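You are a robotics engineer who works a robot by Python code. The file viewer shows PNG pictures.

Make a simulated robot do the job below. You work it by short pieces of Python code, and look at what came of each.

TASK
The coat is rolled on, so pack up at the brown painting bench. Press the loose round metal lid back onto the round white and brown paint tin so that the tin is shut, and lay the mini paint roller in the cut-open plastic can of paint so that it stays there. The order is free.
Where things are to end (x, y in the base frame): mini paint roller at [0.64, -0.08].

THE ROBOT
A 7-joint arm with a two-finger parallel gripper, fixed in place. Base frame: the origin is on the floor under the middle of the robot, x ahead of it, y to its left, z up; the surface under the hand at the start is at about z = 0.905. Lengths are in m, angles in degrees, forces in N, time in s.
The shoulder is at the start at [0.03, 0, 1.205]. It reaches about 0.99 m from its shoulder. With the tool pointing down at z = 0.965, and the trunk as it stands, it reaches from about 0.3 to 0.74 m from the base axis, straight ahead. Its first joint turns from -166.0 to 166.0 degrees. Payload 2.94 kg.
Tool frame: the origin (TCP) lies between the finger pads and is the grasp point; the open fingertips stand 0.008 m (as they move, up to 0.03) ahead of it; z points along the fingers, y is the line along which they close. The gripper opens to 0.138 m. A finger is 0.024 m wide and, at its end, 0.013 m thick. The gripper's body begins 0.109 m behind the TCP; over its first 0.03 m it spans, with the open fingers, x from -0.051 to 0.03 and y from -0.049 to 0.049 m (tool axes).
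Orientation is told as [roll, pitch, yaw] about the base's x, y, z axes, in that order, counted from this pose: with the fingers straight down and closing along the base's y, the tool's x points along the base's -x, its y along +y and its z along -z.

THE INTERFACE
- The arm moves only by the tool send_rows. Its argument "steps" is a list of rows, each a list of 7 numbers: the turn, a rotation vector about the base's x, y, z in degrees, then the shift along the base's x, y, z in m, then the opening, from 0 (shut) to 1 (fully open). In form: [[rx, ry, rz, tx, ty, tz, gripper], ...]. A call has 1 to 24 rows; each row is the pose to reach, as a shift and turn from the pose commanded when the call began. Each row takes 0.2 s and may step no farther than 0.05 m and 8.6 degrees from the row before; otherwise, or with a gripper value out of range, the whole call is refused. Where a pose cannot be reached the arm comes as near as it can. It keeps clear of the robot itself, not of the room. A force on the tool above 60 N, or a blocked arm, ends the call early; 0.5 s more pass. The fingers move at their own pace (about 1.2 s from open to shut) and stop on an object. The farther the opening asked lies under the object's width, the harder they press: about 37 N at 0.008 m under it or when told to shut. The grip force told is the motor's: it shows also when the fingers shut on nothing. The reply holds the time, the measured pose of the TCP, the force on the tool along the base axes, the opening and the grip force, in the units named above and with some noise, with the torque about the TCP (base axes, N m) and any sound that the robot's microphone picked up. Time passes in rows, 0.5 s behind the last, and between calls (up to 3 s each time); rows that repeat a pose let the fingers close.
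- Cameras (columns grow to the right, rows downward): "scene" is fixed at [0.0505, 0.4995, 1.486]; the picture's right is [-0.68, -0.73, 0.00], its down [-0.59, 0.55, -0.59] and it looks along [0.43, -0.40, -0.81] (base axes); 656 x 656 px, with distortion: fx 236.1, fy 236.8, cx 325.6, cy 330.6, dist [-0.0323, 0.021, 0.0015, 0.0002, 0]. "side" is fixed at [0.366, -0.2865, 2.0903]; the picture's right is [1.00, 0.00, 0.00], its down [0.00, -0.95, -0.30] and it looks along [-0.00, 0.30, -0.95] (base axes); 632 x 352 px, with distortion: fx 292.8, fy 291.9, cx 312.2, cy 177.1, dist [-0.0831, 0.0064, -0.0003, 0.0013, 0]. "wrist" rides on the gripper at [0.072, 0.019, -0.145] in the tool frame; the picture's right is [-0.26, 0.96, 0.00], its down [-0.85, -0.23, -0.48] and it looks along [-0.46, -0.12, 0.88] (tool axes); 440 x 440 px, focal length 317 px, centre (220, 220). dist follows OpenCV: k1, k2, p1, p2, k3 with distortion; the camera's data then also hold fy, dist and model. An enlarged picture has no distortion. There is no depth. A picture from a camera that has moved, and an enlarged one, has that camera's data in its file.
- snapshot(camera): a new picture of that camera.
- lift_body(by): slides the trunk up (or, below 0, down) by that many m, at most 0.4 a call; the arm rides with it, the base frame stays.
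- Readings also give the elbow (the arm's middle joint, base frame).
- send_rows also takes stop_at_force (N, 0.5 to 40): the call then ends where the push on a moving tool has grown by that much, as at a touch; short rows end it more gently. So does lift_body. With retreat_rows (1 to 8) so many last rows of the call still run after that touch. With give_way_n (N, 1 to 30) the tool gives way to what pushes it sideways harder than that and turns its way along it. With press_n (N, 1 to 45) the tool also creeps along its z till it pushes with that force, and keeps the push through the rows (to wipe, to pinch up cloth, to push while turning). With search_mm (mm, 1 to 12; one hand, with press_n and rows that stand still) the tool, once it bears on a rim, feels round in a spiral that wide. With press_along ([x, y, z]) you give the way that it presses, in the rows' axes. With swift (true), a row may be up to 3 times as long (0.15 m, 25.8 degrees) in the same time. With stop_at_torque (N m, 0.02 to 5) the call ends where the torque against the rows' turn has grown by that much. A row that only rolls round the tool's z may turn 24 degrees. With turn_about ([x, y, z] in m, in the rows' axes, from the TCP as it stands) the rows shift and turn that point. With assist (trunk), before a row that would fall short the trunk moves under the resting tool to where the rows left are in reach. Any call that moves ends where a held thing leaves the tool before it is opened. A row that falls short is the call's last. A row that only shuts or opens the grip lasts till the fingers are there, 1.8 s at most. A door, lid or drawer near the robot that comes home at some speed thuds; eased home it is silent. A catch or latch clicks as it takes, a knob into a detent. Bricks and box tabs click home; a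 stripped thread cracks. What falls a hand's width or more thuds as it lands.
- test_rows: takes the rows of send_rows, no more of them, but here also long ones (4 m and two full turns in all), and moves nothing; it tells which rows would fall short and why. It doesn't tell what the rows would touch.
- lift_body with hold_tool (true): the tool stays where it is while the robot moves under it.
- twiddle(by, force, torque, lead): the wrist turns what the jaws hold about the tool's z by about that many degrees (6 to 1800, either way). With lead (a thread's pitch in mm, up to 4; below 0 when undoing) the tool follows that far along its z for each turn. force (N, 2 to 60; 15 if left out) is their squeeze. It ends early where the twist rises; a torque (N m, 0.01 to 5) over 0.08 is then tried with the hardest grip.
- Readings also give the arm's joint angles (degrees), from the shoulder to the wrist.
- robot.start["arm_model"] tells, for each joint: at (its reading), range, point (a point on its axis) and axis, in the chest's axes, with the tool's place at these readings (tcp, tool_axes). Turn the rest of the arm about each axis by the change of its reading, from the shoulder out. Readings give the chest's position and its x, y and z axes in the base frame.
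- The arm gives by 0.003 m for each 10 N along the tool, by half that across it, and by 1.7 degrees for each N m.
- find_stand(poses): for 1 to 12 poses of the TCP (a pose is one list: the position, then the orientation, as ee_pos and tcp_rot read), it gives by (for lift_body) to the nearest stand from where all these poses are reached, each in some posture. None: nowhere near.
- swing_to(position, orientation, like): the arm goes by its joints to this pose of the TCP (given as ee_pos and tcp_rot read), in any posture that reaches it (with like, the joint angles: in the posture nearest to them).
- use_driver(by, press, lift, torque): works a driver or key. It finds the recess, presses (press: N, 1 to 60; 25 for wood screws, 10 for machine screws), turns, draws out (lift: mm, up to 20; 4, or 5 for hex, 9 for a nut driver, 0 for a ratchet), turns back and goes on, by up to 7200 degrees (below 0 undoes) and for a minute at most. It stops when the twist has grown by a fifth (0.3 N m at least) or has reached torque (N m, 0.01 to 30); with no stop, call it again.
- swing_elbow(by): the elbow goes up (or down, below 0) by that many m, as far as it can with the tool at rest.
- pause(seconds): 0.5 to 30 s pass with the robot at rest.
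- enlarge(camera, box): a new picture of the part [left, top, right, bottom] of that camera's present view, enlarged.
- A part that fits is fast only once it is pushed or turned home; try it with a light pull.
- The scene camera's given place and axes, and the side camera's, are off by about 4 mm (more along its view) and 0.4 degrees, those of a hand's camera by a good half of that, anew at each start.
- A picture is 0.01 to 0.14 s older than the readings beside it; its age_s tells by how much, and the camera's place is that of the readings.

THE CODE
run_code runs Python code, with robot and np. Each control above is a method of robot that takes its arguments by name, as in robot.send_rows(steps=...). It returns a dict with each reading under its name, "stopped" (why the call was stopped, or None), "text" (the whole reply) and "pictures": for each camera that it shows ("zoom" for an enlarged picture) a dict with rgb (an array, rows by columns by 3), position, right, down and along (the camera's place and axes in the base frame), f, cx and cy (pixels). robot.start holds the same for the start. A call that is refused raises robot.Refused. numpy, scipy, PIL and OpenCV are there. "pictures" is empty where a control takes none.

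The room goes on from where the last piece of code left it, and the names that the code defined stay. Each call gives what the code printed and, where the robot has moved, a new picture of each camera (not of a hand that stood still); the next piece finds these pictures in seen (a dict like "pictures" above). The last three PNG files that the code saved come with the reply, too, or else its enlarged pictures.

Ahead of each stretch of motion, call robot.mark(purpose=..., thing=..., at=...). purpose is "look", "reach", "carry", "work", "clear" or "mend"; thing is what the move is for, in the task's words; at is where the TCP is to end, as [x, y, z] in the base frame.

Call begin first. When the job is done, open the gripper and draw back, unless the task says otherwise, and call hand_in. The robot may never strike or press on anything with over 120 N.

Request:
begin()

```text
The code runs in /workdir/runs/start0.
time_s: 0.0
ee_pos: [0.5037, -0.0834, 1.2066]
tcp_rot: [0.0, 0.0, 0.0]
force: [0.1, 0.5, -0.8]
moment: [0.04, 0.01, -0.02]
grip_width: 0.1382
gripper_force: 0.1
joint angles: [7.7, 16.5, -2.8, 89.2, 0.8, 74.3, -10.5]
elbow: [0.1608, -0.0178, 1.5404]
trunk travel left (down, up): [-0.425, 0.029]
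chest position: [0.001, 0.0003, 1.2051]
chest axes: [[1.0, -0.0002, 0.0], [0.0002, 1.0, 0.0], [0.0, 0.0, 1.0]]
at 0 s; pictures: scene, wrist, side
```

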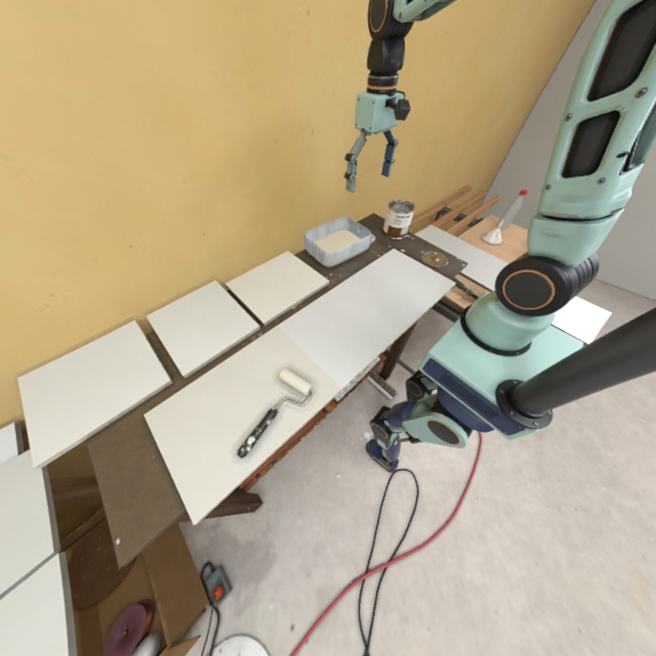

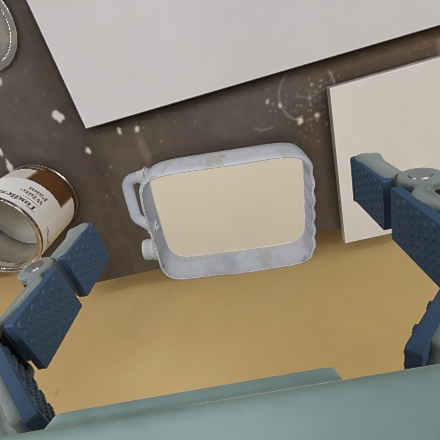

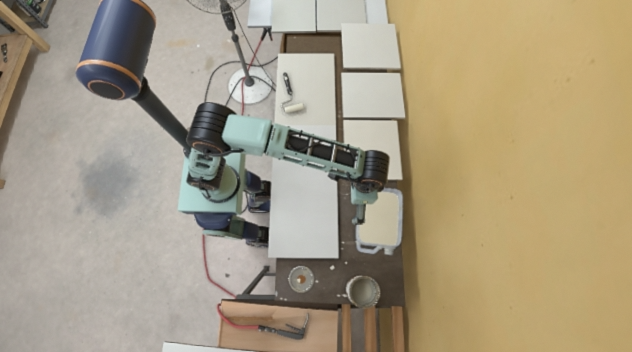

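```python
import pprint
from PIL import Image
s=robot.start
print(s.keys())
for k,v in s['pictures'].items():
    print(k,{a:(b if a!='rgb' else b.shape) for a,b in v.items()})
pprint.pprint(s['arm_model'])
Z={}
def zoom(cam,box,name):
    r=robot.enlarge(camera=cam,box=box)
    p=r['pictures']['zoom']; Z[name]=p
    Image.fromarray(p['rgb']).save(name+'.png')
    print(name,{a:(b if a!='rgb' else b.shape) for a,b in p.items()})
    return p
zoom('side',[280,245,390,320],'s_tin')
zoom('scene',[370,185,470,285],'c_tin')
zoom('scene',[225,355,335,465],'c_rol')
```

```text
dict_keys(['stopped', 'text', 'time_s', 'ee_pos', 'tcp_rot', 'force', 'moment', 'grip_width', 'gripper_force', 'joint angles', 'elbow', 'trunk travel left (down, up)', 'chest position', 'chest axes', 'pictures', 'arm_model'])
scene {'position': array([0.0505, 0.4995, 1.486 ]), 'right': array([-0.684 , -0.7295,  0.    ]), 'down': array([-0.5879,  0.5512, -0.592 ]), 'along': array([ 0.4319, -0.4049, -0.8059]), 'f': 236.1, 'cx': 325.6, 'cy': 330.6, 'fy': 236.8, 'dist': array([-0.0323,  0.021 ,  0.0015,  0.0002,  0.    ]), 'model': 'radial', 'age_s': 0.054, 'rgb': (656, 656, 3)}
wrist {'position': array([ 0.4328, -0.0634,  1.3535]), 'right': array([ 0.2619,  0.9651, -0.0012]), 'down': array([ 0.8489, -0.2297,  0.4761]), 'along': array([ 0.4592, -0.1256, -0.8794]), 'f': 317.0, 'cx': 220.0, 'cy': 220.0, 'age_s': 0.022, 'rgb': (440, 440, 3)}
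side {'position': array([ 0.366 , -0.2865,  2.0903]), 'right': array([1.    , 0.0025, 0.    ]), 'down': array([ 0.0024, -0.955 , -0.2966]), 'along': array([-8.000e-04,  2.966e-01, -9.550e-01]), 'f': 292.8, 'cx': 312.2, 'cy': 177.1, 'fy': 291.9, 'dist': array([-0.0831,  0.0064, -0.0003,  0.0013,  0.    ]), 'model': 'radial', 'age_s': 0.085, 'rgb': (352, 632, 3)}
{'at': [7.65, 16.51, -2.76, 89.18, 0.81, 74.33, -10.5],
 'axis': [[0.0, 0.0, -1.0],
          [0.1332, 0.9911, 0.0],
          [0.2817, -0.0378, 0.9588],
          [0.1787, 0.9838, -0.0137],
          [0.9466, -0.1757, -0.2702],
          [0.1825, 0.9832, -0.0001],
          [-0.0001, -0.0001, -1.0]],
 'point': [[0.03, 0.0, -0.14],
           [0.03, 0.0, 0.0],
           [0.0604, -0.0041, 0.1035],
           [0.1637, -0.0196, 0.3354],
           [0.2789, -0.0405, 0.3381],
           [0.5042, -0.0823, 0.2738],
           [0.5042, -0.0823, 0.2038]],
 'range': [[-164.0, 164.0],
           [-84.0, 118.0],
           [-147.0, 147.0],
           [2.0, 147.0],
           [-164.0, 164.0],
           [-115.0, 115.0],
           [-172.0, 172.0]],
 'slides': [False, False, False, False, False, False, False],
 'tcp': [0.5041, -0.0823, 0.0018],
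 'tool_axes': [[-1.0, 0.0002, 0.0001],
               [0.0002, 1.0, -0.0001],
               [-0.0001, -0.0001, -1.0]]}
s_tin {'position': array([ 0.366 , -0.2865,  2.0903]), 'right': array([1.    , 0.0025, 0.    ]), 'down': array([ 0.0024, -0.955 , -0.2966]), 'along': array([-8.000e-04,  2.966e-01, -9.550e-01]), 'f': 1305.1, 'cx': 211.8, 'cy': -305.2, 'age_s': 0.085, 'rgb': (351, 632, 3)}
c_tin {'position': array([0.0505, 0.4995, 1.486 ]), 'right': array([-0.684 , -0.7295,  0.    ]), 'down': array([-0.5879,  0.5512, -0.592 ]), 'along': array([ 0.4319, -0.4049, -0.8059]), 'f': 1518.9, 'cx': -286.5, 'cy': 949.2, 'age_s': 0.054, 'rgb': (656, 656, 3)}
c_rol {'position': array([0.0505, 0.4995, 1.486 ]), 'right': array([-0.684 , -0.7295,  0.    ]), 'down': array([-0.5879,  0.5512, -0.592 ]), 'along': array([ 0.4319, -0.4049, -0.8059]), 'f': 1394.9, 'cx': 600.3, 'cy': -143.2, 'age_s': 0.054, 'rgb': (656, 656, 3)}
at 0 s; pictures: s_tin.png, c_tin.png, c_rol.png
```

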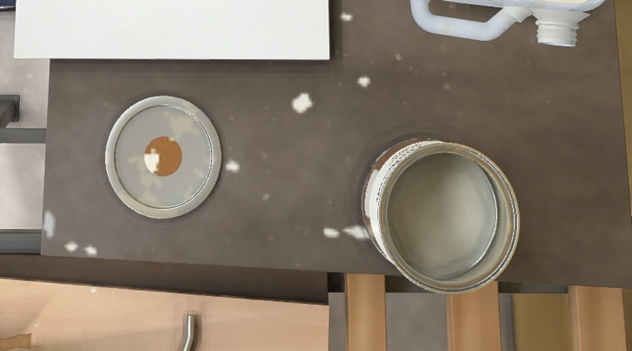

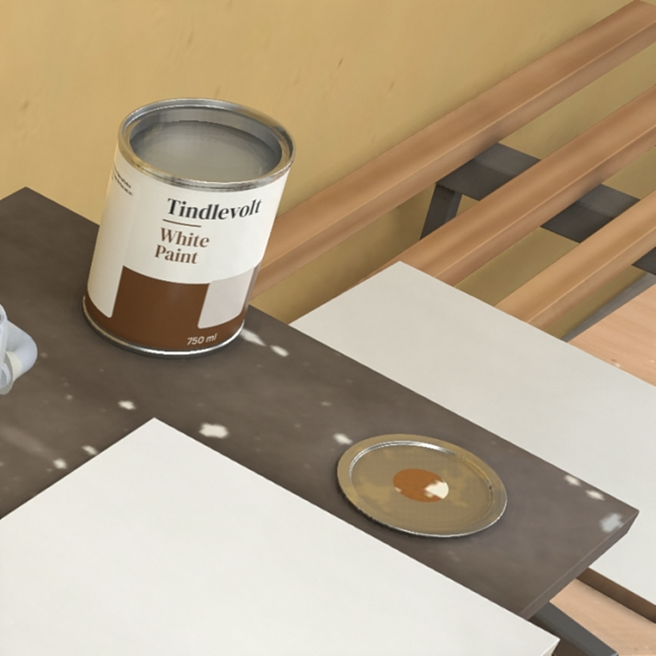

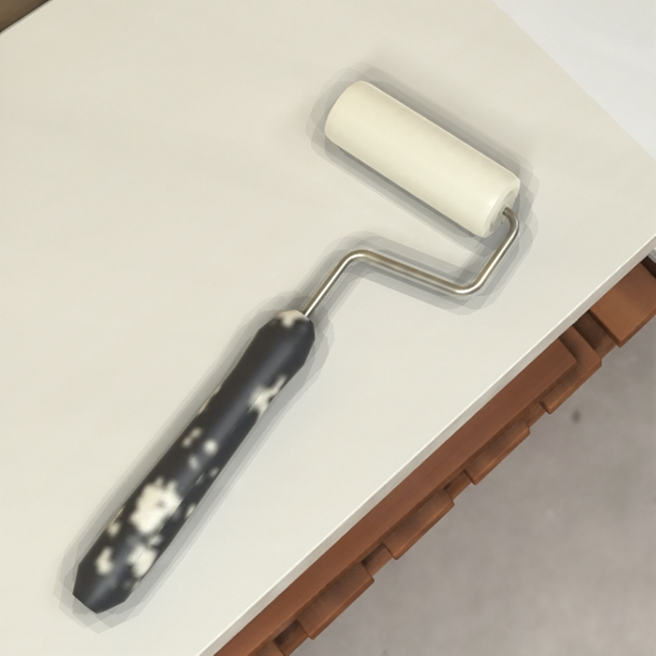

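```python
zoom('side',[345,180,415,265],'s_can')
zoom('scene',[292,200,382,290],'c_can')
zoom('side',[265,62,325,122],'s_rol')
```

```text
s_can {'position': array([ 0.366 , -0.2865,  2.0903]), 'right': array([1.    , 0.0025, 0.    ]), 'down': array([ 0.0024, -0.955 , -0.2966]), 'along': array([-8.000e-04,  2.966e-01, -9.550e-01]), 'f': 1184.1, 'cx': 38.1, 'cy': -12.0, 'age_s': 0.085, 'rgb': (351, 632, 3)}
c_can {'position': array([0.0505, 0.4995, 1.486 ]), 'right': array([-0.684 , -0.7295,  0.    ]), 'down': array([-0.5879,  0.5512, -0.592 ]), 'along': array([ 0.4319, -0.4049, -0.8059]), 'f': 1698.8, 'cx': 244.9, 'cy': 947.9, 'age_s': 0.054, 'rgb': (656, 656, 3)}
s_rol {'position': array([ 0.366 , -0.2865,  2.0903]), 'right': array([1.    , 0.0025, 0.    ]), 'down': array([ 0.0024, -0.955 , -0.2966]), 'along': array([-8.000e-04,  2.966e-01, -9.550e-01]), 'f': 1662.9, 'cx': 415.6, 'cy': 666.1, 'age_s': 0.085, 'rgb': (351, 632, 3)}
at 0 s; pictures: s_can.png, c_can.png, s_rol.png
```

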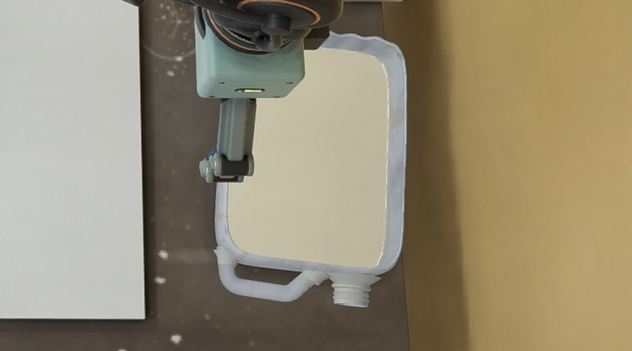

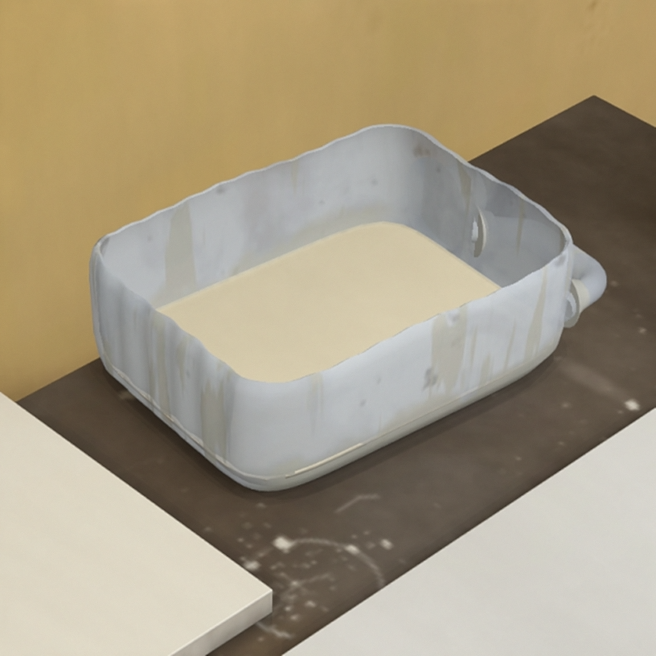

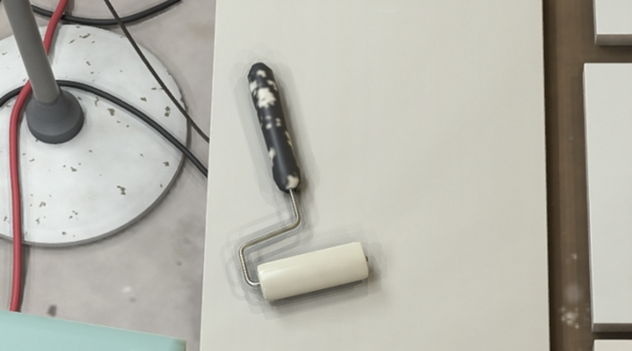

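```python
zoom('side',[280,262,324,296],'s_lid')
zoom('scene',[412,238,456,282],'c_lid')
zoom('wrist',[0,140,130,290],'w_tin')
```

```text
s_lid {'position': array([ 0.366 , -0.2865,  2.0903]), 'right': array([1.    , 0.0025, 0.    ]), 'down': array([ 0.0024, -0.955 , -0.2966]), 'along': array([-8.000e-04,  2.966e-01, -9.550e-01]), 'f': 2903.4, 'cx': 419.2, 'cy': -850.7, 'age_s': 0.085, 'rgb': (351, 632, 3)}
c_lid {'position': array([0.0505, 0.4995, 1.486 ]), 'right': array([-0.684 , -0.7295,  0.    ]), 'down': array([-0.5879,  0.5512, -0.592 ]), 'along': array([ 0.4319, -0.4049, -0.8059]), 'f': 3436.5, 'cx': -1264.3, 'cy': 1364.1, 'age_s': 0.054, 'rgb': (656, 656, 3)}
w_tin {'position': array([ 0.4328, -0.0634,  1.3535]), 'right': array([ 0.2619,  0.9651, -0.0012]), 'down': array([ 0.8489, -0.2297,  0.4761]), 'along': array([ 0.4592, -0.1256, -0.8794]), 'f': 930.0, 'cx': 645.3, 'cy': 234.7, 'age_s': 0.022, 'rgb': (440, 440, 3)}
at 0 s; pictures: s_lid.png, c_lid.png, w_tin.png
```

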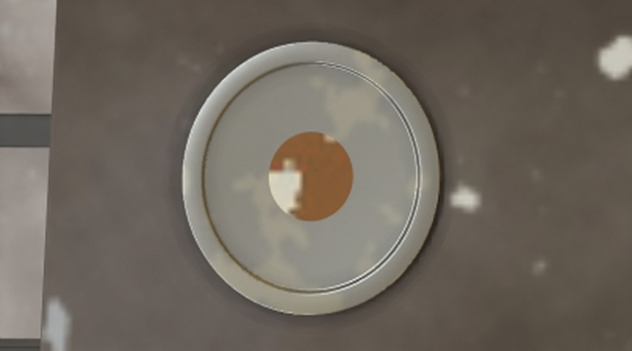

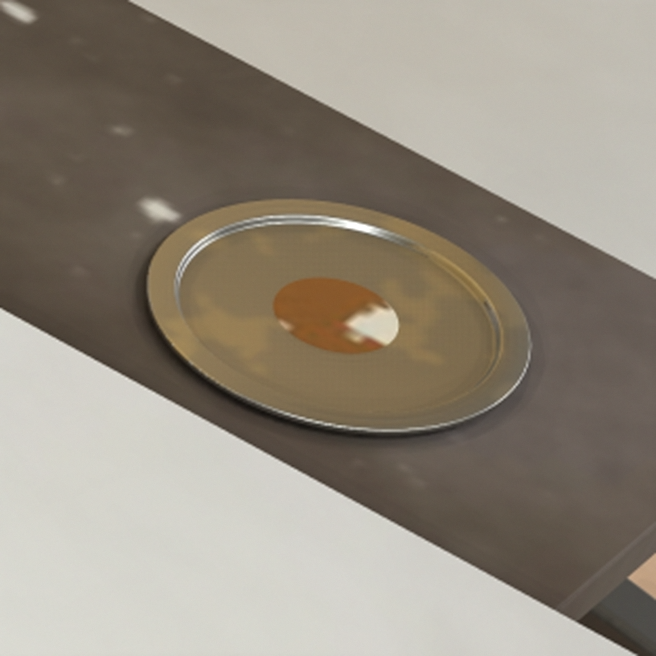

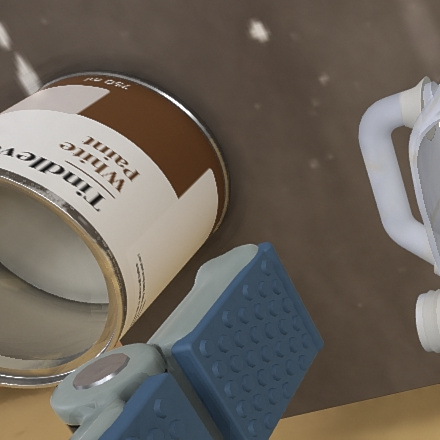

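```python
import cv2
def ray(p,u,v):
    f=p['f']; fy=p.get('fy',f)
    if 'dist' in p and p['dist'] is not None:
        K=np.array([[f,0,p['cx']],[0,fy,p['cy']],[0,0,1]])
        x,y=cv2.undistortPoints(np.array([[[u,v]]],float),K,np.array(p['dist']))[0,0]
    else:
        x=(u-p['cx'])/f;y=(v-p['cy'])/fy
    d=x*np.array(p['right'])+y*np.array(p['down'])+np.array(p['along'])
    return np.array(p['position']),d/np.linalg.norm(d)
def onz(p,u,v,z):
    o,d=ray(p,u,v); return o+d*(z-o[2])/d[2]
def proj(p,X):
    X=np.atleast_2d(X)-np.array(p['position'])
    c=np.stack([X@p['right'],X@p['down'],X@p['along']],1)
    f=p['f']; fy=p.get('fy',f)
    if 'dist' in p and p['dist'] is not None:
        K=np.array([[f,0,p['cx']],[0,fy,p['cy']],[0,0,1]])
        return cv2.projectPoints(c,np.zeros(3),np.zeros(3),K,np.array(p['dist']))[0][:,0]
    return np.stack([c[:,0]/c[:,2]*f+p['cx'],c[:,1]/c[:,2]*fy+p['cy']],1)
def tri(*obs):
    A=np.zeros((3,3));b=np.zeros(3);R=[]
    for p,u,v in obs:
        o,d=ray(p,u,v);M=np.eye(3)-np.outer(d,d);A+=M;b+=M@o;R.append((M,o))
    X=np.linalg.solve(A,b)
    return X.round(4),[round(float(np.linalg.norm(M@(X-o))),4) for M,o in R]
W0=robot.start['pictures']['wrist'];SC0=robot.start['pictures']['scene'];SD0=robot.start['pictures']['side']
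print('lid dot',tri((Z['s_lid'],311,176),(Z['c_lid'],336,315)))
print('spot',tri((Z['s_tin'],302,102),(Z['c_tin'],213,431),(W0,58,116)))
print('spot',tri((Z['s_tin'],302,102),(Z['c_tin'],213,431)))
print('spot2',tri((Z['s_tin'],363,81),(Z['c_tin'],127,405),(Z['w_tin'],258,30)))
print('spot2',tri((Z['s_tin'],363,81),(Z['c_tin'],127,405)))
print('panel corner',tri((Z['s_tin'],329,59),(Z['c_tin'],155,418),(W0,86,128)))
print('panel corner',tri((Z['s_tin'],329,59),(Z['c_tin'],155,418)))
print('tin top',tri((Z['s_tin'],449,217),(Z['c_tin'],207,143)))
print('roller handle end',tri((Z['s_rol'],258,65),(Z['c_rol'],88,603)))
print('roller handle front',tri((Z['s_rol'],291,188),(Z['c_rol'],303,315)))
print('bend1',tri((Z['s_rol'],296,225),(Z['c_rol'],355,256)))
print('bend2',tri((Z['s_rol'],241,249),(Z['c_rol'],472,291)))
print('bend3',tri((Z['s_rol'],247,282),(Z['c_rol'],516,222)))
print('roller c',tri((Z['s_rol'],313,271),(Z['c_rol'],422,158)))
```

```text
lid dot (array([ 0.3214, -0.3334,  0.9146]), [0.0035, 0.0035])
spot (array([ 0.4451, -0.2921,  0.912 ]), [0.0045, 0.0067, 0.0081])
spot (array([ 0.4404, -0.2893,  0.9132]), [0.0035, 0.0035])
spot2 (array([ 0.4982, -0.2741,  0.9131]), [0.004, 0.0065, 0.0079])
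spot2 (array([ 0.4937, -0.2718,  0.9135]), [0.0033, 0.0033])
panel corner (array([ 0.4678, -0.2567,  0.9267]), [0.0043, 0.007, 0.0081])
panel corner (array([ 0.463 , -0.2541,  0.9278]), [0.0038, 0.0038])
tin top (array([ 0.5423, -0.3726,  1.0267]), [0.0043, 0.0043])
roller handle end (array([0.2324, 0.5784, 0.943 ]), [0.0042, 0.0042])
roller handle front (array([0.2624, 0.4642, 0.9431]), [0.0035, 0.0035])
bend1 (array([0.2678, 0.434 , 0.9393]), [0.0023, 0.0023])
bend2 (array([0.2246, 0.4098, 0.9428]), [0.0033, 0.0033])
bend3 (array([0.2317, 0.379 , 0.9469]), [0.0022, 0.0022])
roller c (array([0.2814, 0.3893, 0.9442]), [0.0035, 0.0035])
at 0 s; pictures: none, as the robot has not moved
```

```python
zoom('wrist',[115,115,335,335],'w_can')
zoom('wrist',[220,40,420,240],'w_pan')
zoom('wrist',[0,0,160,160],'w_lid')
```

```text
w_can {'position': array([ 0.4328, -0.0634,  1.3535]), 'right': array([ 0.2619,  0.9651, -0.0012]), 'down': array([ 0.8489, -0.2297,  0.4761]), 'along': array([ 0.4592, -0.1256, -0.8794]), 'f': 634.1, 'cx': 210.0, 'cy': 210.0, 'age_s': 0.022, 'rgb': (440, 440, 3)}
w_pan {'position': array([ 0.4328, -0.0634,  1.3535]), 'right': array([ 0.2619,  0.9651, -0.0012]), 'down': array([ 0.8489, -0.2297,  0.4761]), 'along': array([ 0.4592, -0.1256, -0.8794]), 'f': 697.5, 'cx': -0.0, 'cy': 396.0, 'age_s': 0.022, 'rgb': (440, 440, 3)}
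w_lid {'position': array([ 0.4328, -0.0634,  1.3535]), 'right': array([ 0.2619,  0.9651, -0.0012]), 'down': array([ 0.8489, -0.2297,  0.4761]), 'along': array([ 0.4592, -0.1256, -0.8794]), 'f': 871.8, 'cx': 605.0, 'cy': 605.0, 'age_s': 0.022, 'rgb': (440, 440, 3)}
at 0 s; pictures: w_can.png, w_pan.png, w_lid.png
```

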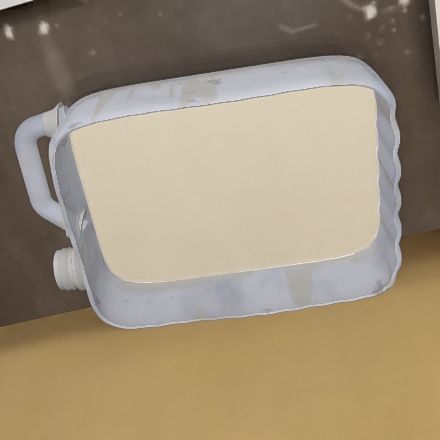

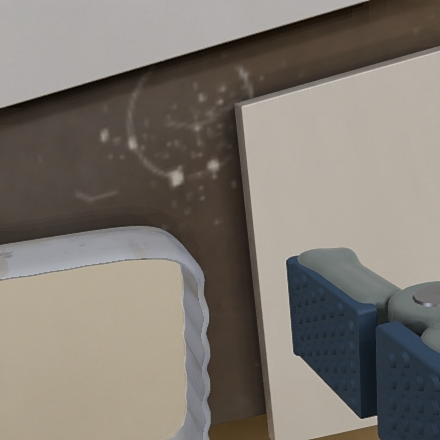

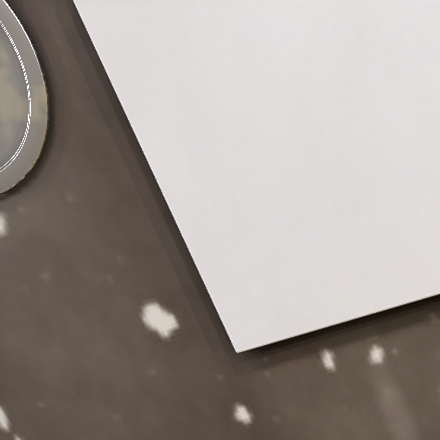

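```python
zoom('scene',[330,125,410,205],'c_fing')
zoom('side',[335,185,395,235],'s_fing')
zoom('side',[260,20,420,130],'s_far')
```

```text
c_fing {'position': array([0.0505, 0.4995, 1.486 ]), 'right': array([-0.684 , -0.7295,  0.    ]), 'down': array([-0.5879,  0.5512, -0.592 ]), 'along': array([ 0.4319, -0.4049, -0.8059]), 'f': 1890.3, 'cx': -32.6, 'cy': 1668.6, 'age_s': 0.054, 'rgb': (656, 656, 3)}
s_fing {'position': array([ 0.366 , -0.2865,  2.0903]), 'right': array([1.    , 0.0025, 0.    ]), 'down': array([ 0.0024, -0.955 , -0.2966]), 'along': array([-8.000e-04,  2.966e-01, -9.550e-01]), 'f': 2029.7, 'cx': -52.6, 'cy': -55.2, 'age_s': 0.085, 'rgb': (351, 632, 3)}
s_far {'position': array([ 0.366 , -0.2865,  2.0903]), 'right': array([1.    , 0.0025, 0.    ]), 'down': array([ 0.0024, -0.955 , -0.2966]), 'along': array([-8.000e-04,  2.966e-01, -9.550e-01]), 'f': 886.4, 'cx': 228.6, 'cy': 494.3, 'age_s': 0.085, 'rgb': (351, 632, 3)}
at 0 s; pictures: c_fing.png, s_fing.png, s_far.png
```

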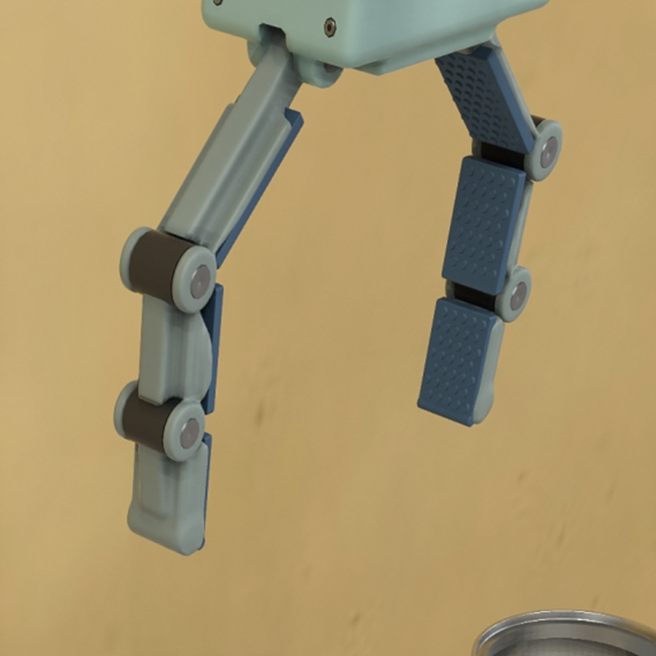

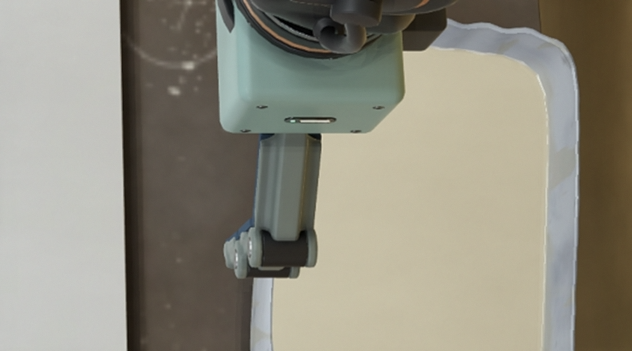

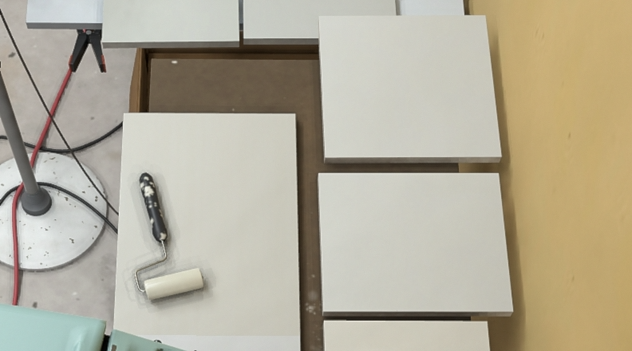

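```python
from scipy.optimize import least_squares
from scipy.spatial.transform import Rotation as Rot
tcp0=np.array(robot.start['ee_pos'])
for nm,X in [('Lm',[-.012,-.0691,-.008]),('Lp',[.012,-.0691,-.008]),('Rm',[-.012,.0691,-.008]),('Rp',[.012,.0691,-.008])]:
    print(nm,proj(Z['c_fing'],tcp0+X).round(1),proj(Z['w_tin'],tcp0+X).round(1),proj(Z['w_pan'],tcp0+X).round(1))
zoom('scene',[130,380,250,540],'c_far')
zoom('scene',[125,240,345,400],'c_mid')
zoom('side',[330,60,420,190],'s_mid')
```

```text
Lm [[446.3 432.7]] [[270.1 217.2]] [[-281.4  382.9]]
Lp [[394.7 412.8]] [[323.9 320.4]] [[-241.   460.3]]
Rm [[186.5 551.4]] [[1018.2   27.4]] [[279.7 240.5]]
Rp [[134.5 527.9]] [[1028.6  153.6]] [[287.4 335.2]]
c_far {'position': array([0.0505, 0.4995, 1.486 ]), 'right': array([-0.684 , -0.7295,  0.    ]), 'down': array([-0.5879,  0.5512, -0.592 ]), 'along': array([ 0.4319, -0.4049, -0.8059]), 'f': 961.3, 'cx': 885.7, 'cy': -201.2, 'age_s': 0.054, 'rgb': (656, 656, 3)}
c_mid {'position': array([0.0505, 0.4995, 1.486 ]), 'right': array([-0.684 , -0.7295,  0.    ]), 'down': array([-0.5879,  0.5512, -0.592 ]), 'along': array([ 0.4319, -0.4049, -0.8059]), 'f': 694.7, 'cx': 598.5, 'cy': 360.5, 'age_s': 0.054, 'rgb': (656, 656, 3)}
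s_mid {'position': array([ 0.366 , -0.2865,  2.0903]), 'right': array([1.    , 0.0025, 0.    ]), 'down': array([ 0.0024, -0.955 , -0.2966]), 'along': array([-8.000e-04,  2.966e-01, -9.550e-01]), 'f': 770.7, 'cx': 147.3, 'cy': 316.6, 'age_s': 0.085, 'rgb': (351, 632, 3)}
at 0 s; pictures: c_far.png, c_mid.png, s_mid.png
```

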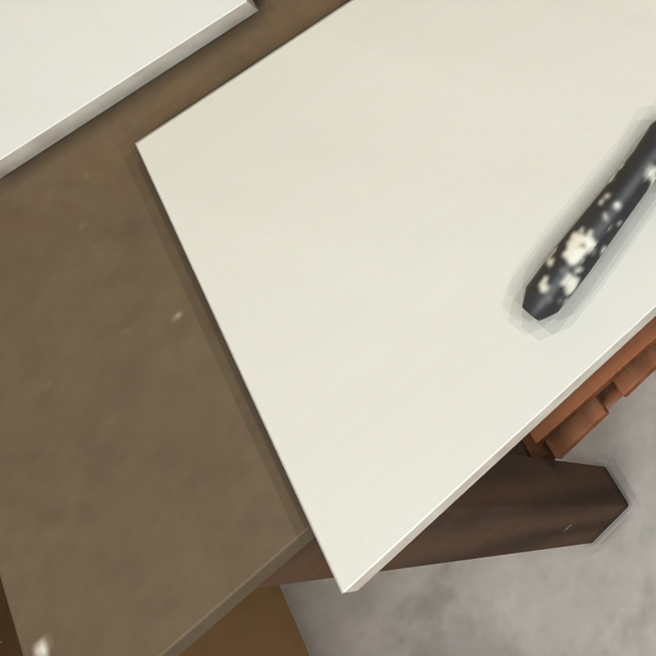

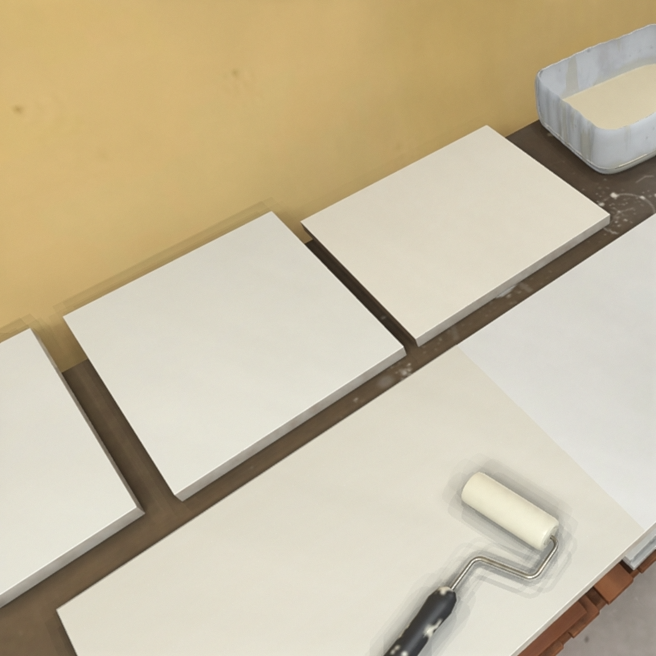

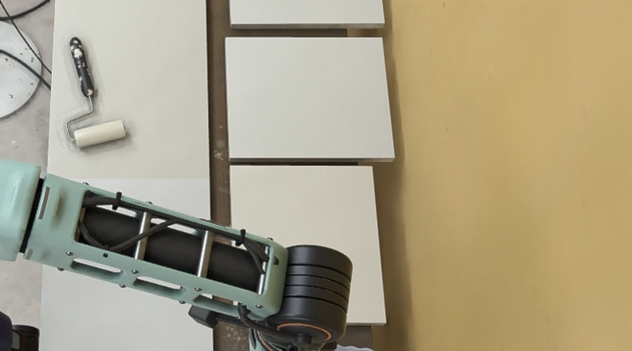

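```python
Z['W0']=W0
def camkind(n): return {'s':'side','c':'scene','w':'wrist','W':'wrist'}[n[0]]
def corr(p,kind,C):
    # C[kind]=(rotvec in cam frame, shift in cam frame)
    q=dict(p); M=np.stack([p['right'],p['down'],p['along']],1).astype(float)
    U,_,Vt=np.linalg.svd(M); M=U@Vt
    w,t=C[kind][:3],C[kind][3:]
    M2=M@Rot.from_rotvec(w).as_matrix()
    q['right'],q['down'],q['along']=M2.T
    q['position']=np.array(p['position'])+M@t
    return q
PTS={
'A':[('s_tin',302,102),('c_tin',213,431),('w_lid',159,319)],
'B':[('s_tin',363,81),('c_tin',127,405),('w_lid',242,413),('s_can',176,340)],
'C':[('s_tin',329,59),('c_tin',155,418),('w_lid',237,352)],
'D1':[('s_can',160,280),('c_tin',89,450),('w_lid',328,360)],
'D2':[('s_can',163,254),('c_tin',60,464),('w_lid',377,354)],
'E':[('c_can',283,543),('w_pan',177,178),('s_fing',188,66)],
'E2':[('c_can',385,544),('w_pan',104,135),('s_fing',174,91)],
'F':[('c_can',272,590),('w_pan',241,106)],
'G':[('s_far',295,113),('c_far',136,144)],
'H':[('s_far',124,113),('c_far',343,592)],
'I':[('s_mid',225,38),('c_mid',175,494)],
'J':[('s_mid',382,38),('c_mid',63,317)],
'K':[('s_mid',394,158),('c_mid',273,211)],
'L':[('s_mid',229,158),('c_mid',405,349)],
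'M':[('s_mid',372,166),('c_mid',302,222)],
'N':[('s_mid',385,323),('c_mid',486,125)],
'lid':[('s_lid',311,176),('c_lid',336,315)],
'Lm':[('c_fing',472,426),('w_tin',267,242)],
'Lp':[('c_fing',417,405),('w_tin',324,342)],
'Rm':[('w_pan',288,259),('c_fing',203,549)],
'Rp':[('w_pan',293,351)],
}
tcpm=np.array([0.5046,-0.0826,1.207])
KN={'Lm':[-.012,-.0691,-.008],'Lp':[.012,-.0691,-.008],'Rm':[-.012,.0691,-.008],'Rp':[.012,.0691,-.008]}
TABLE=['A','B','D1','D2','E','E2']
PANEL=['C','G','H']
def BA(PTS,extra=None):
    names=list(PTS); X0=[]
    for n in names:
        X0.append(tcpm+KN[n] if n in KN else tri(*[(Z[a],u,v) for a,u,v in PTS[n]])[0])
    kinds=['scene','side','wrist']
    def unpack(x):
        return {k:x[6*i:6*i+6] for i,k in enumerate(kinds)},x[18],x[19],dict(zip(names,x[20:].reshape(-1,3)))
    def res(x,show=False):
        C,zt,zp,P=unpack(x); r=[]
        for k in kinds:
            s=0.6 if k=='wrist' else 1
            r+=list(C[k][:3]/np.radians(0.3*s)); r+=list(C[k][3:]/(np.array([.003,.003,.005])*s))
        cc={}
        for n in names:
            for a,u,v in PTS[n]:
                if a not in cc: cc[a]=corr(Z[a],camkind(a),C)
                e=proj(cc[a],P[n])[0]-[u,v]
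                if show: print(n,a,e.round(1),end='; ')
                r+=list(e/1.2)
            if n in KN: r+=list((P[n]-tcpm-KN[n])/np.array([.0012,.0012,.003]))
            if n in TABLE: r.append((P[n][2]-zt)/.0003)
            if n in PANEL: r.append((P[n][2]-zp)/.0005)
        r.append((zt-.905)/.004)
        if extra: r+=extra(C,zt,zp,P)
        return np.array(r)
    x0=np.r_[np.zeros(18),.905,.92,np.ravel(X0)]
    s=least_squares(res,x0,x_scale=0.001,loss='soft_l1')
    res(s.x,True);print()
    C,zt,zp,P=unpack(s.x)
    print('cost',s.cost,'zt',zt,'zp',zp)
    for k in kinds: print(k,np.degrees(C[k][:3]).round(2),(C[k][3:]*1000).round(1))
    return C,zt,zp,P
C,zt,zp,P=BA(PTS)
for n in P: print(n,P[n].round(4))
```

```text
A s_tin [-0.2  0.5]; A c_tin [ 0.2 -0.1]; A w_lid [ 0.5 -0. ]; B s_tin [0.3 0.4]; B c_tin [0.2 0. ]; B w_lid [-0.1  0.3]; B s_can [-0.5 -1.3]; C s_tin [-0.1  0. ]; C c_tin [-1.2 -0. ]; C w_lid [-0.6 -0.3]; D1 s_can [0.1 0.2]; D1 c_tin [0.7 0. ]; D1 w_lid [0.5 0.1]; D2 s_can [0.  0.3]; D2 c_tin [-0.3  0.2]; D2 w_lid [-0.1 -0.1]; E c_can [0.7 0.1]; E w_pan [-1.2 -0.6]; E s_fing [ 44.  -35.7]; E2 c_can [ 0.6 -0. ]; E2 w_pan [0.9 0.2]; E2 s_fing [0.2 0.2]; F c_can [0.5 0.2]; F w_pan [0.4 0.4]; G s_far [-0.   0.7]; G c_far [-0.1  0. ]; H s_far [-0.8 -0. ]; H c_far [-0.1 -0.1]; I s_mid [ 0.2 -0.3]; I c_mid [0.2 0.1]; J s_mid [ 0.  -0.1]; J c_mid [0.1 0. ]; K s_mid [-0.3  0.4]; K c_mid [-0.3 -0.1]; L s_mid [-0.5  0.5]; L c_mid [-0.4 -0.1]; M s_mid [-0.7  1. ]; M c_mid [-0.7 -0.2]; N s_mid [ 0.4 -0.4]; N c_mid [0.5 0.2]; lid s_lid [-0.3  0.1]; lid c_lid [-0.2 -0.1]; Lm c_fing [-1.7 -0.3]; Lm w_tin [-0.2 -0.4]; Lp c_fing [0.5 0.4]; Lp w_tin [0.2 0.4]; Rm w_pan [-0.1 -0.2]; Rm c_fing [-0.  -0.1]; Rp w_pan [-0.  0.]; 
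cost 75.29336649556453 zt 0.9040549450468489 zp 0.9187238130682956
scene [-0.1  -0.24 -0.23] [-2.9 -3.2  3.9]
side [-0.38  0.21 -0.18] [ 1.2 -0.2 -3.2]
wrist [0.   0.09 0.05] [-0.2 -3.2  0.6]
A [ 0.4508 -0.2969  0.9041]
B [ 0.5048 -0.279   0.904 ]
C [ 0.4738 -0.2606  0.9187]
D1 [ 0.4913 -0.2243  0.9041]
D2 [ 0.4948 -0.1994  0.9041]
E [0.5432 0.0203 0.904 ]
E2 [ 0.5072 -0.0175  0.904 ]
F [0.5099 0.06   0.9184]
G [0.4737 0.703  0.9187]
H [0.2002 0.7023 0.9187]
I [0.508  0.5916 0.9185]
J [0.7896 0.5942 0.9174]
K [0.7886 0.3524 0.919 ]
L [0.5078 0.3518 0.9163]
M [0.7495 0.3364 0.918 ]
N [0.7497 0.0611 0.9187]
lid [ 0.3307 -0.3415  0.906 ]
Lm [ 0.4925 -0.1527  1.1998]
Lp [ 0.5161 -0.1517  1.2002]
Rm [ 0.4932 -0.0128  1.1988]
Rp [ 0.5165 -0.0133  1.1991]
at 0 s; pictures: none, as the robot has not moved
```

```python
PTS['E']=PTS['E'][:2]
C,zt,zp,P=BA(PTS)
def cz(n): return corr(Z[n],camkind(n),C)
def T(*o): return tri(*[(cz(a),u,v) for a,u,v in o])
print('lid',P['lid'])
print('tin top',T(('s_tin',449,217),('c_tin',207,143)))
print('roller handle end',T(('s_rol',258,65),('c_rol',88,603)))
print('roller handle front',T(('s_rol',291,188),('c_rol',303,315)))
print('bend1',T(('s_rol',296,225),('c_rol',355,256)))
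print('bend2',T(('s_rol',241,249),('c_rol',472,291)))
print('bend3',T(('s_rol',247,282),('c_rol',516,222)))
print('axle in',T(('s_rol',260,283),('c_rol',503,211)))
print('roller c',T(('s_rol',313,271),('c_rol',422,158)))
print('handle blob',T(('s_rol',265,96),('c_rol',155,505)))
for z in (0.97,0.98,0.99):
    print(z)
    print(' c',[onz(cz('c_can'),u,v,z)[:2].round(3).tolist() for u,v in [(97,245),(240,175),(390,125),(490,178),(570,235),(430,318),(270,382),(165,315)]])
    print(' w',[onz(cz('w_can'),u,v,z)[:2].round(3).tolist() for u,v in [(393,283),(260,313),(110,324),(68,220),(62,138),(220,102),(385,95),(398,190)]])
for z in (0.915,0.925,0.935):
    print(z,[onz(cz('c_can'),u,v,z)[:2].round(3).tolist() for u,v in [(160,306),(270,260),(385,221),(500,287)]],[onz(cz('w_can'),u,v,z)[:2].round(3).tolist() for u,v in [(365,252),(250,270),(120,278),(72,135)]])
```

```text
A s_tin [-0.1  0.4]; A c_tin [ 0.3 -0. ]; A w_lid [0.4 0. ]; B s_tin [0.4 0.3]; B c_tin [0.3 0.1]; B w_lid [-0.2  0.3]; B s_can [-0.3 -1.3]; C s_tin [ 0.  -0.1]; C c_tin [-1.1  0. ]; C w_lid [-0.7 -0.3]; D1 s_can [0.3 0.1]; D1 c_tin [0.8 0.1]; D1 w_lid [0.5 0.1]; D2 s_can [0.2 0.1]; D2 c_tin [-0.2  0.2]; D2 w_lid [-0.2 -0.1]; E c_can [-0.4 -0. ]; E w_pan [-0.4 -0.3]; E2 c_can [ 1.  -0.2]; E2 w_pan [0.7 0. ]; E2 s_fing [ 0.4 -0.2]; F c_can [0.4 0.2]; F w_pan [0.4 0.4]; G s_far [0.  0.5]; G c_far [-0.1  0.1]; H s_far [-0.5 -0.3]; H c_far [-0.1 -0.1]; I s_mid [ 0.3 -0.4]; I c_mid [0.2 0.1]; J s_mid [ 0.1 -0.2]; J c_mid [0.1 0. ]; K s_mid [-0.2  0.2]; K c_mid [-0.2 -0.1]; L s_mid [-0.4  0.3]; L c_mid [-0.3 -0.1]; M s_mid [-0.6  0.9]; M c_mid [-0.6 -0.2]; N s_mid [ 0.5 -0.5]; N c_mid [0.6 0.2]; lid s_lid [-0.3  0.1]; lid c_lid [-0.2 -0.1]; Lm c_fing [-1.4 -0.3]; Lm w_tin [-0.2 -0.4]; Lp c_fing [0.7 0.4]; Lp w_tin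 [0.3 0.4]; Rm w_pan [-0.2 -0.2]; Rm c_fing [-0.1 -0.2]; Rp w_pan [-0.1  0. ]; 
cost 9.843902525441756 zt 0.9043407125796368 zp 0.9189920312357954
scene [-0.06 -0.19 -0.24] [-3.4 -2.6  4.2]
side [-0.37  0.18 -0.2 ] [ 1.4  0.6 -2.5]
wrist [0.01 0.07 0.05] [-0.1 -3.2  0.3]
lid [ 0.33064549 -0.34164675  0.90625263]
tin top (array([ 0.5535, -0.3797,  1.0191]), [0.0006, 0.0006])
roller handle end (array([0.238 , 0.5787, 0.9302]), [0.0009, 0.0009])
roller handle front (array([0.2686, 0.4629, 0.9317]), [0.0004, 0.0004])
bend1 (array([0.2741, 0.4324, 0.9282]), [0.0008, 0.0008])
bend2 (array([0.2306, 0.4077, 0.9315]), [0.0004, 0.0004])
bend3 (array([0.2378, 0.3765, 0.936 ]), [0.0008, 0.0008])
axle in (array([0.2469, 0.377 , 0.9328]), [0.0001, 0.0001])
roller c (array([0.288 , 0.3872, 0.9337]), [0.0004, 0.0004])
handle blob (array([0.2459, 0.543 , 0.9393]), [0.0004, 0.0004])
0.97
 c [[0.731, -0.018], [0.73, -0.122], [0.71, -0.223], [0.632, -0.223], [0.564, -0.212], [0.563, -0.101], [0.579, -0.003], [0.658, -0.003]]
 w [[0.723, -0.004], [0.724, -0.104], [0.705, -0.216], [0.612, -0.213], [0.554, -0.195], [0.557, -0.091], [0.58, 0.01], [0.648, 0.009]]
0.98
 c [[0.718, -0.008], [0.717, -0.11], [0.698, -0.209], [0.621, -0.209], [0.554, -0.198], [0.553, -0.089], [0.569, 0.006], [0.646, 0.007]]
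 w [[0.715, -0.005], [0.717, -0.103], [0.697, -0.212], [0.607, -0.21], [0.55, -0.192], [0.554, -0.09], [0.576, 0.008], [0.642, 0.007]]
0.99
 c [[0.705, 0.002], [0.704, -0.098], [0.685, -0.195], [0.61, -0.195], [0.544, -0.185], [0.543, -0.078], [0.559, 0.016], [0.634, 0.017]]
 w [[0.708, -0.007], [0.709, -0.101], [0.69, -0.208], [0.602, -0.206], [0.547, -0.188], [0.55, -0.089], [0.572, 0.006], [0.637, 0.006]]
0.915 [[0.73, -0.06], [0.721, -0.138], [0.704, -0.218], [0.61, -0.217]] [[0.729, -0.013], [0.721, -0.107], [0.701, -0.214], [0.571, -0.206]]
0.925 [[0.719, -0.05], [0.71, -0.127], [0.693, -0.205], [0.601, -0.205]] [[0.722, -0.014], [0.715, -0.106], [0.695, -0.21], [0.568, -0.203]]
0.935 [[0.707, -0.04], [0.698, -0.116], [0.682, -0.193], [0.591, -0.192]] [[0.715, -0.016], [0.708, -0.105], [0.688, -0.207], [0.565, -0.2]]
at 0 s; pictures: none, as the robot has not moved
```

```python
r=robot.snapshot(camera='wrist'); print(r['text']); print(r.keys())
R0=np.diag([-1.,1,-1])
def rpy(r,p,y): return Rot.from_euler('xyz',[r,p,y],degrees=True)
cmd={'p':tcpm.copy(),'R':rpy(0,0,0),'g':1.0}
WMAX=0.138
def rows_to(poses):
    return [list(map(float,np.r_[np.degrees((R*cmd['R'].inv()).as_rotvec()),p-cmd['p'],g])) for p,R,g in poses]
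def ease(t,a=0.3):
    # trapezoid speed profile, smooth ends
    tt=np.linspace(0,1,1001); v=np.minimum(1,np.minimum(tt,1-tt)/a); v=np.sin(v*np.pi/2)
    s=np.cumsum(v); s=(s-s[0])/(s[-1]-s[0]); return np.interp(t,tt,s)
def bez(ctrl,n=400):
    t=np.linspace(0,1,n)[:,None]; from math import comb
    k=len(ctrl)-1
    return sum(comb(k,i)*(1-t)**(k-i)*t**i*np.array(c,float) for i,c in enumerate(ctrl))
def smooth(x): x=np.clip(x,0,1); return x*x*(3-2*x)
def path(ctrl,R1=None,g1=None,n=None,rspan=(0,1),gspan=(0,1),vmax=0.045,wmax=8.0,a=0.25):
    c=bez([cmd['p']]+list(ctrl)); L=np.r_[0,np.cumsum(np.linalg.norm(np.diff(c,axis=0),axis=1))]
    R1=cmd['R'] if R1 is None else R1; g1=cmd['g'] if g1 is None else g1
    rv=(R1*cmd['R'].inv()).as_rotvec()
    for m in ([n] if n else range(2,60)):
        s=ease(np.arange(1,m+1)/m,a)
        ps=np.stack([np.interp(s*L[-1],L,c[:,i]) for i in range(3)],1)
        fr=np.clip((s-rspan[0])/(rspan[1]-rspan[0]),0,1); fg=np.clip((s-gspan[0])/(gspan[1]-gspan[0]),0,1)
        dp=np.linalg.norm(np.diff(np.r_[[cmd['p']],ps],axis=0),axis=1).max()
        dw=np.diff(np.r_[0,fr]).max()*np.degrees(np.linalg.norm(rv))
        if dp<=vmax and dw<=wmax: break
    return [(ps[i],Rot.from_rotvec(rv*fr[i])*cmd['R'],cmd['g']+(g1-cmd['g'])*fg[i]) for i in range(m)]
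LOG=[]
def run(poses,**kw):
    assert len(poses)<=24,len(poses)
    r=robot.send_rows(steps=rows_to(poses),**kw); LOG.append(r)
    print(r['text'])
    if r['stopped'] is None and 'press_n' not in kw:
        cmd['p'],cmd['R'],cmd['g']=np.array(poses[-1][0]),poses[-1][1],poses[-1][2]
    else:
        cmd['p'],cmd['R'],cmd['g']=np.array(r['ee_pos']),rpy(*r['tcp_rot']),poses[-1][2]
    print('cmd',cmd['p'].round(4),'err mm',((np.array(r['ee_pos'])-cmd['p'])*1000).round(1))
    return r
def test(poses):
    r=robot.test_rows(steps=rows_to(poses)); print(r['text']); return r
G=np.array([0.2597,0.4967,0.952]); Rg=rpy(0,0,-75.3)
pp=path([[0.44,0.25,1.2],[G[0]+.02,G[1]-.02,1.16],[G[0],G[1],1.03]],Rg,0.055/WMAX,rspan=(0,0.92),gspan=(0.2,0.9))
print(len(pp))
test(pp+[(G,Rg,0.4)])
hd=np.radians(-94); ax=np.array([-np.sin(hd),np.cos(hd),0])
Rp=Rot.from_rotvec(ax*np.radians(24))*rpy(0,0,-94)
print(Rp.as_euler('xyz',degrees=True),Rp.apply([0,0,-1]),Rp.apply([1,0,0]))
print(robot.find_stand(poses=[list(G)+[0,0,-75.3],[0.638,-0.06,0.99]+list(Rp.as_euler('xyz',degrees=True)),[0.33,-0.34,0.925,0,0,-45],[0.554,-0.38,1.04,0,0,-45]])['text'])
```

```text
taken
dict_keys(['stopped', 'text', 'taken', 'pictures'])
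19
every row is in reach
[-1.27222187e-14  2.40000000e+01 -9.40000000e+01] [ 0.02837251  0.40574585 -0.91354546] [-0.06372571 -0.91132011 -0.40673664]
by: 0.0
at 0 s; pictures: scene, wrist, side
```

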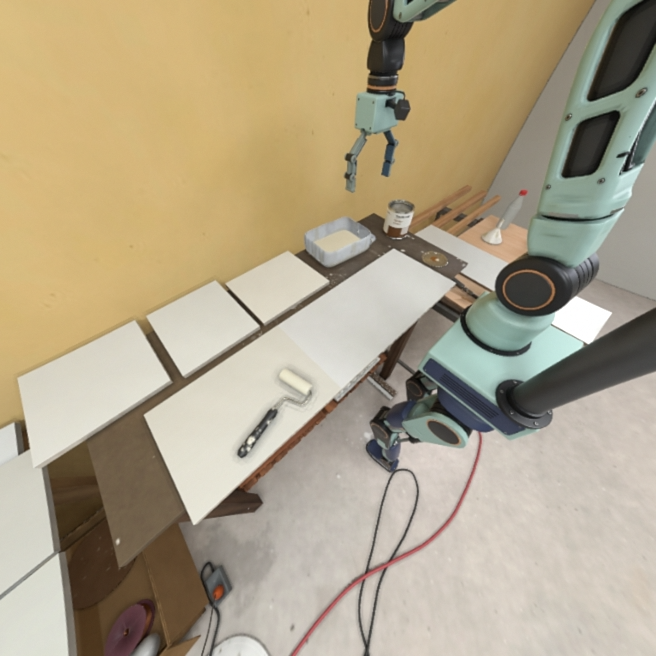

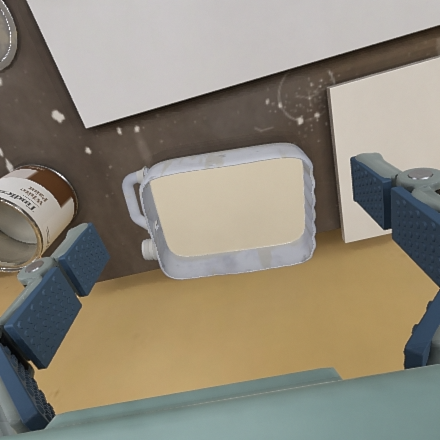

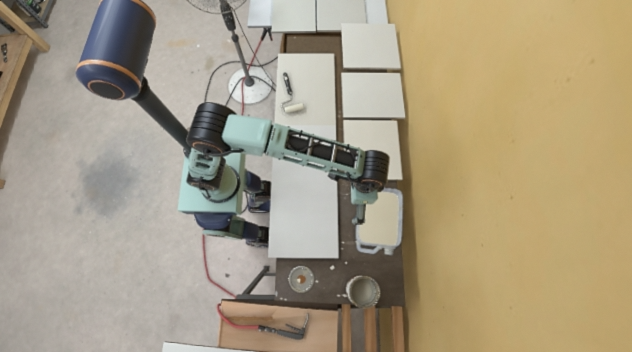

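```python
robot.mark(purpose='reach',thing='mini paint roller',at=[round(float(x),3) for x in G])
r1=run(pp)
print(r1['pictures'].keys())
Z['W1']=r1['pictures']['wrist']
print({a:b for a,b in Z['W1'].items() if a!='rgb'})
zoom('wrist',[110,0,330,220],'w1a')
zoom('wrist',[90,90,370,370],'w1b')
zoom('scene',[200,330,330,460],'c1a')
```

```text
time_s: 4.2
ee_pos: [0.2604, 0.4963, 1.0309]
tcp_rot: [0.0, 0.1, -75.2]
force: [0.0, -0.2, 0.0]
moment: [0.0, 0.02, 0.02]
grip_width: 0.0557
gripper_force: 0.1
joint angles: [-58.5, 36.4, 9.5, 88.9, -6.8, 55.2, 145.3]
elbow: [0.1502, 0.2088, 1.475]
joints allow a turn about the tool's z of: [70.0, -350.0]
trunk travel left (down, up): [-0.425, 0.029]
chest position: [0.0011, 0.0003, 1.2051]
chest axes: [[1.0, 0.0, -0.0001], [0.0, 1.0, 0.0], [0.0001, 0.0, 1.0]]
cmd [0.2597 0.4967 1.03  ] err mm [ 0.7 -0.4  0.9]
dict_keys([])
Traceback (most recent call last):
  File "code11", line 5, in <module>
    Z['W1']=r1['pictures']['wrist']
            ~~~~~~~~~~~~~~^^^^^^^^^
KeyError: 'wrist'
at 4 s; pictures: scene, wrist, side
```

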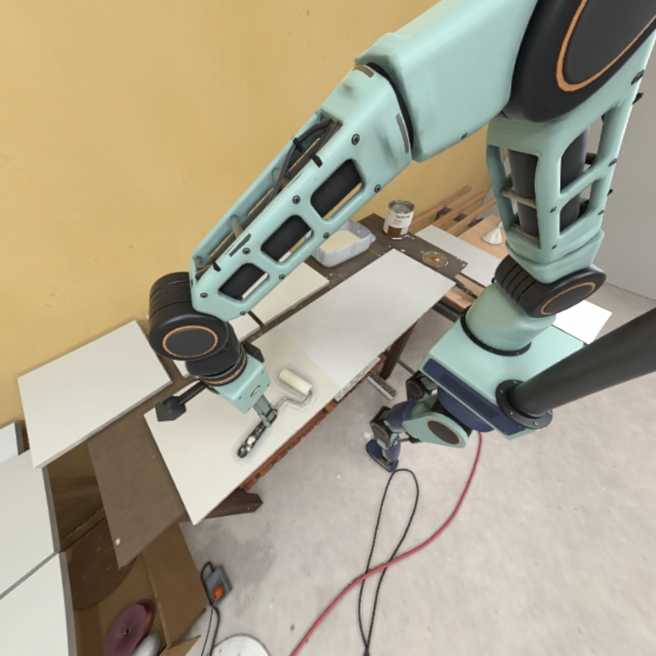

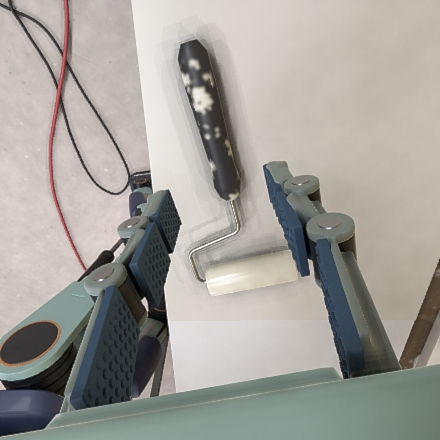

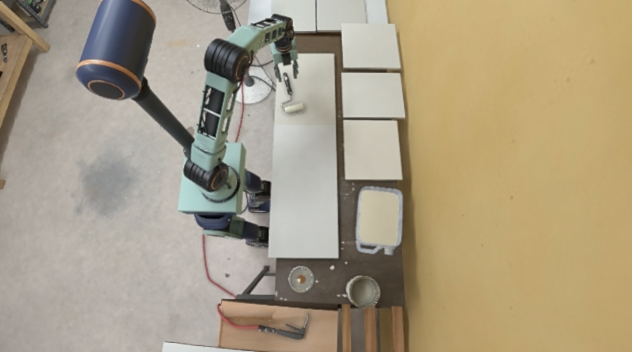

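```python
Z['W1']=seen['wrist']
print({a:b for a,b in Z['W1'].items() if a!='rgb'})
zoom('wrist',[110,20,330,240],'w1a')
zoom('wrist',[140,140,320,320],'w1b')
zoom('side',[345,180,415,265],'s_can2')
for X in [[0.238,0.5787,0.9302],[0.2686,0.4629,0.9317],[0.2741,0.4324,0.9282],[0.2306,0.4077,0.9315],[0.288,0.3872,0.9337]]:
    print(proj(cz('w1a'),X).round(1),proj(cz('w1b'),X).round(1))
p=np.array(r1['ee_pos']);Rm=rpy(*r1['tcp_rot']).as_matrix()@R0
for d in (0.02,0.025,0.03):
    print(d,[proj(cz('w1b'),p+Rm@[sx*.012,sy*.0278,d])[0].round(0).tolist() for sy in (-1,1) for sx in (1,-1)])
```

```text
{'position': array([0.2609, 0.5703, 1.1762]), 'right': array([ 1.0e+00, -6.5e-03,  1.0e-04]), 'down': array([-0.0058, -0.88  ,  0.4748]), 'along': array([-0.003 , -0.4748, -0.88  ]), 'f': 317.0, 'cx': 220.0, 'cy': 220.0, 'age_s': 0.044}
w1a {'position': array([0.2609, 0.5703, 1.1762]), 'right': array([ 1.0e+00, -6.5e-03,  1.0e-04]), 'down': array([-0.0058, -0.88  ,  0.4748]), 'along': array([-0.003 , -0.4748, -0.88  ]), 'f': 634.1, 'cx': 220.0, 'cy': 400.0, 'age_s': 0.044, 'rgb': (440, 440, 3)}
w1b {'position': array([0.2609, 0.5703, 1.1762]), 'right': array([ 1.0e+00, -6.5e-03,  1.0e-04]), 'down': array([-0.0058, -0.88  ,  0.4748]), 'along': array([-0.003 , -0.4748, -0.88  ]), 'f': 775.0, 'cx': 195.6, 'cy': 195.6, 'age_s': 0.044, 'rgb': (440, 440, 3)}
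s_can2 {'position': array([ 0.366 , -0.2865,  2.0903]), 'right': array([1.    , 0.0025, 0.    ]), 'down': array([ 0.0024, -0.955 , -0.2966]), 'along': array([-8.000e-04,  2.966e-01, -9.550e-01]), 'f': 1184.1, 'cx': 38.1, 'cy': -12.0, 'age_s': 0.074, 'rgb': (351, 632, 3)}
[[150.6  39. ]] [[ 110.7 -245.7]]
[[239.4 356. ]] [[219.3 141.9]]
[[250.9 415. ]] [[233.4 213.9]]
[[156.  465.7]] [[117.4 275.9]]
[[279.3 503.6]] [[268.  322.2]]
0.02 [[65.0, 135.0], [98.0, 222.0], [302.0, 74.0], [322.0, 168.0]]
0.025 [[68.0, 126.0], [100.0, 212.0], [299.0, 67.0], [319.0, 159.0]]
0.03 [[71.0, 118.0], [102.0, 202.0], [297.0, 60.0], [316.0, 150.0]]
at 4 s; pictures: w1a.png, w1b.png, s_can2.png
```

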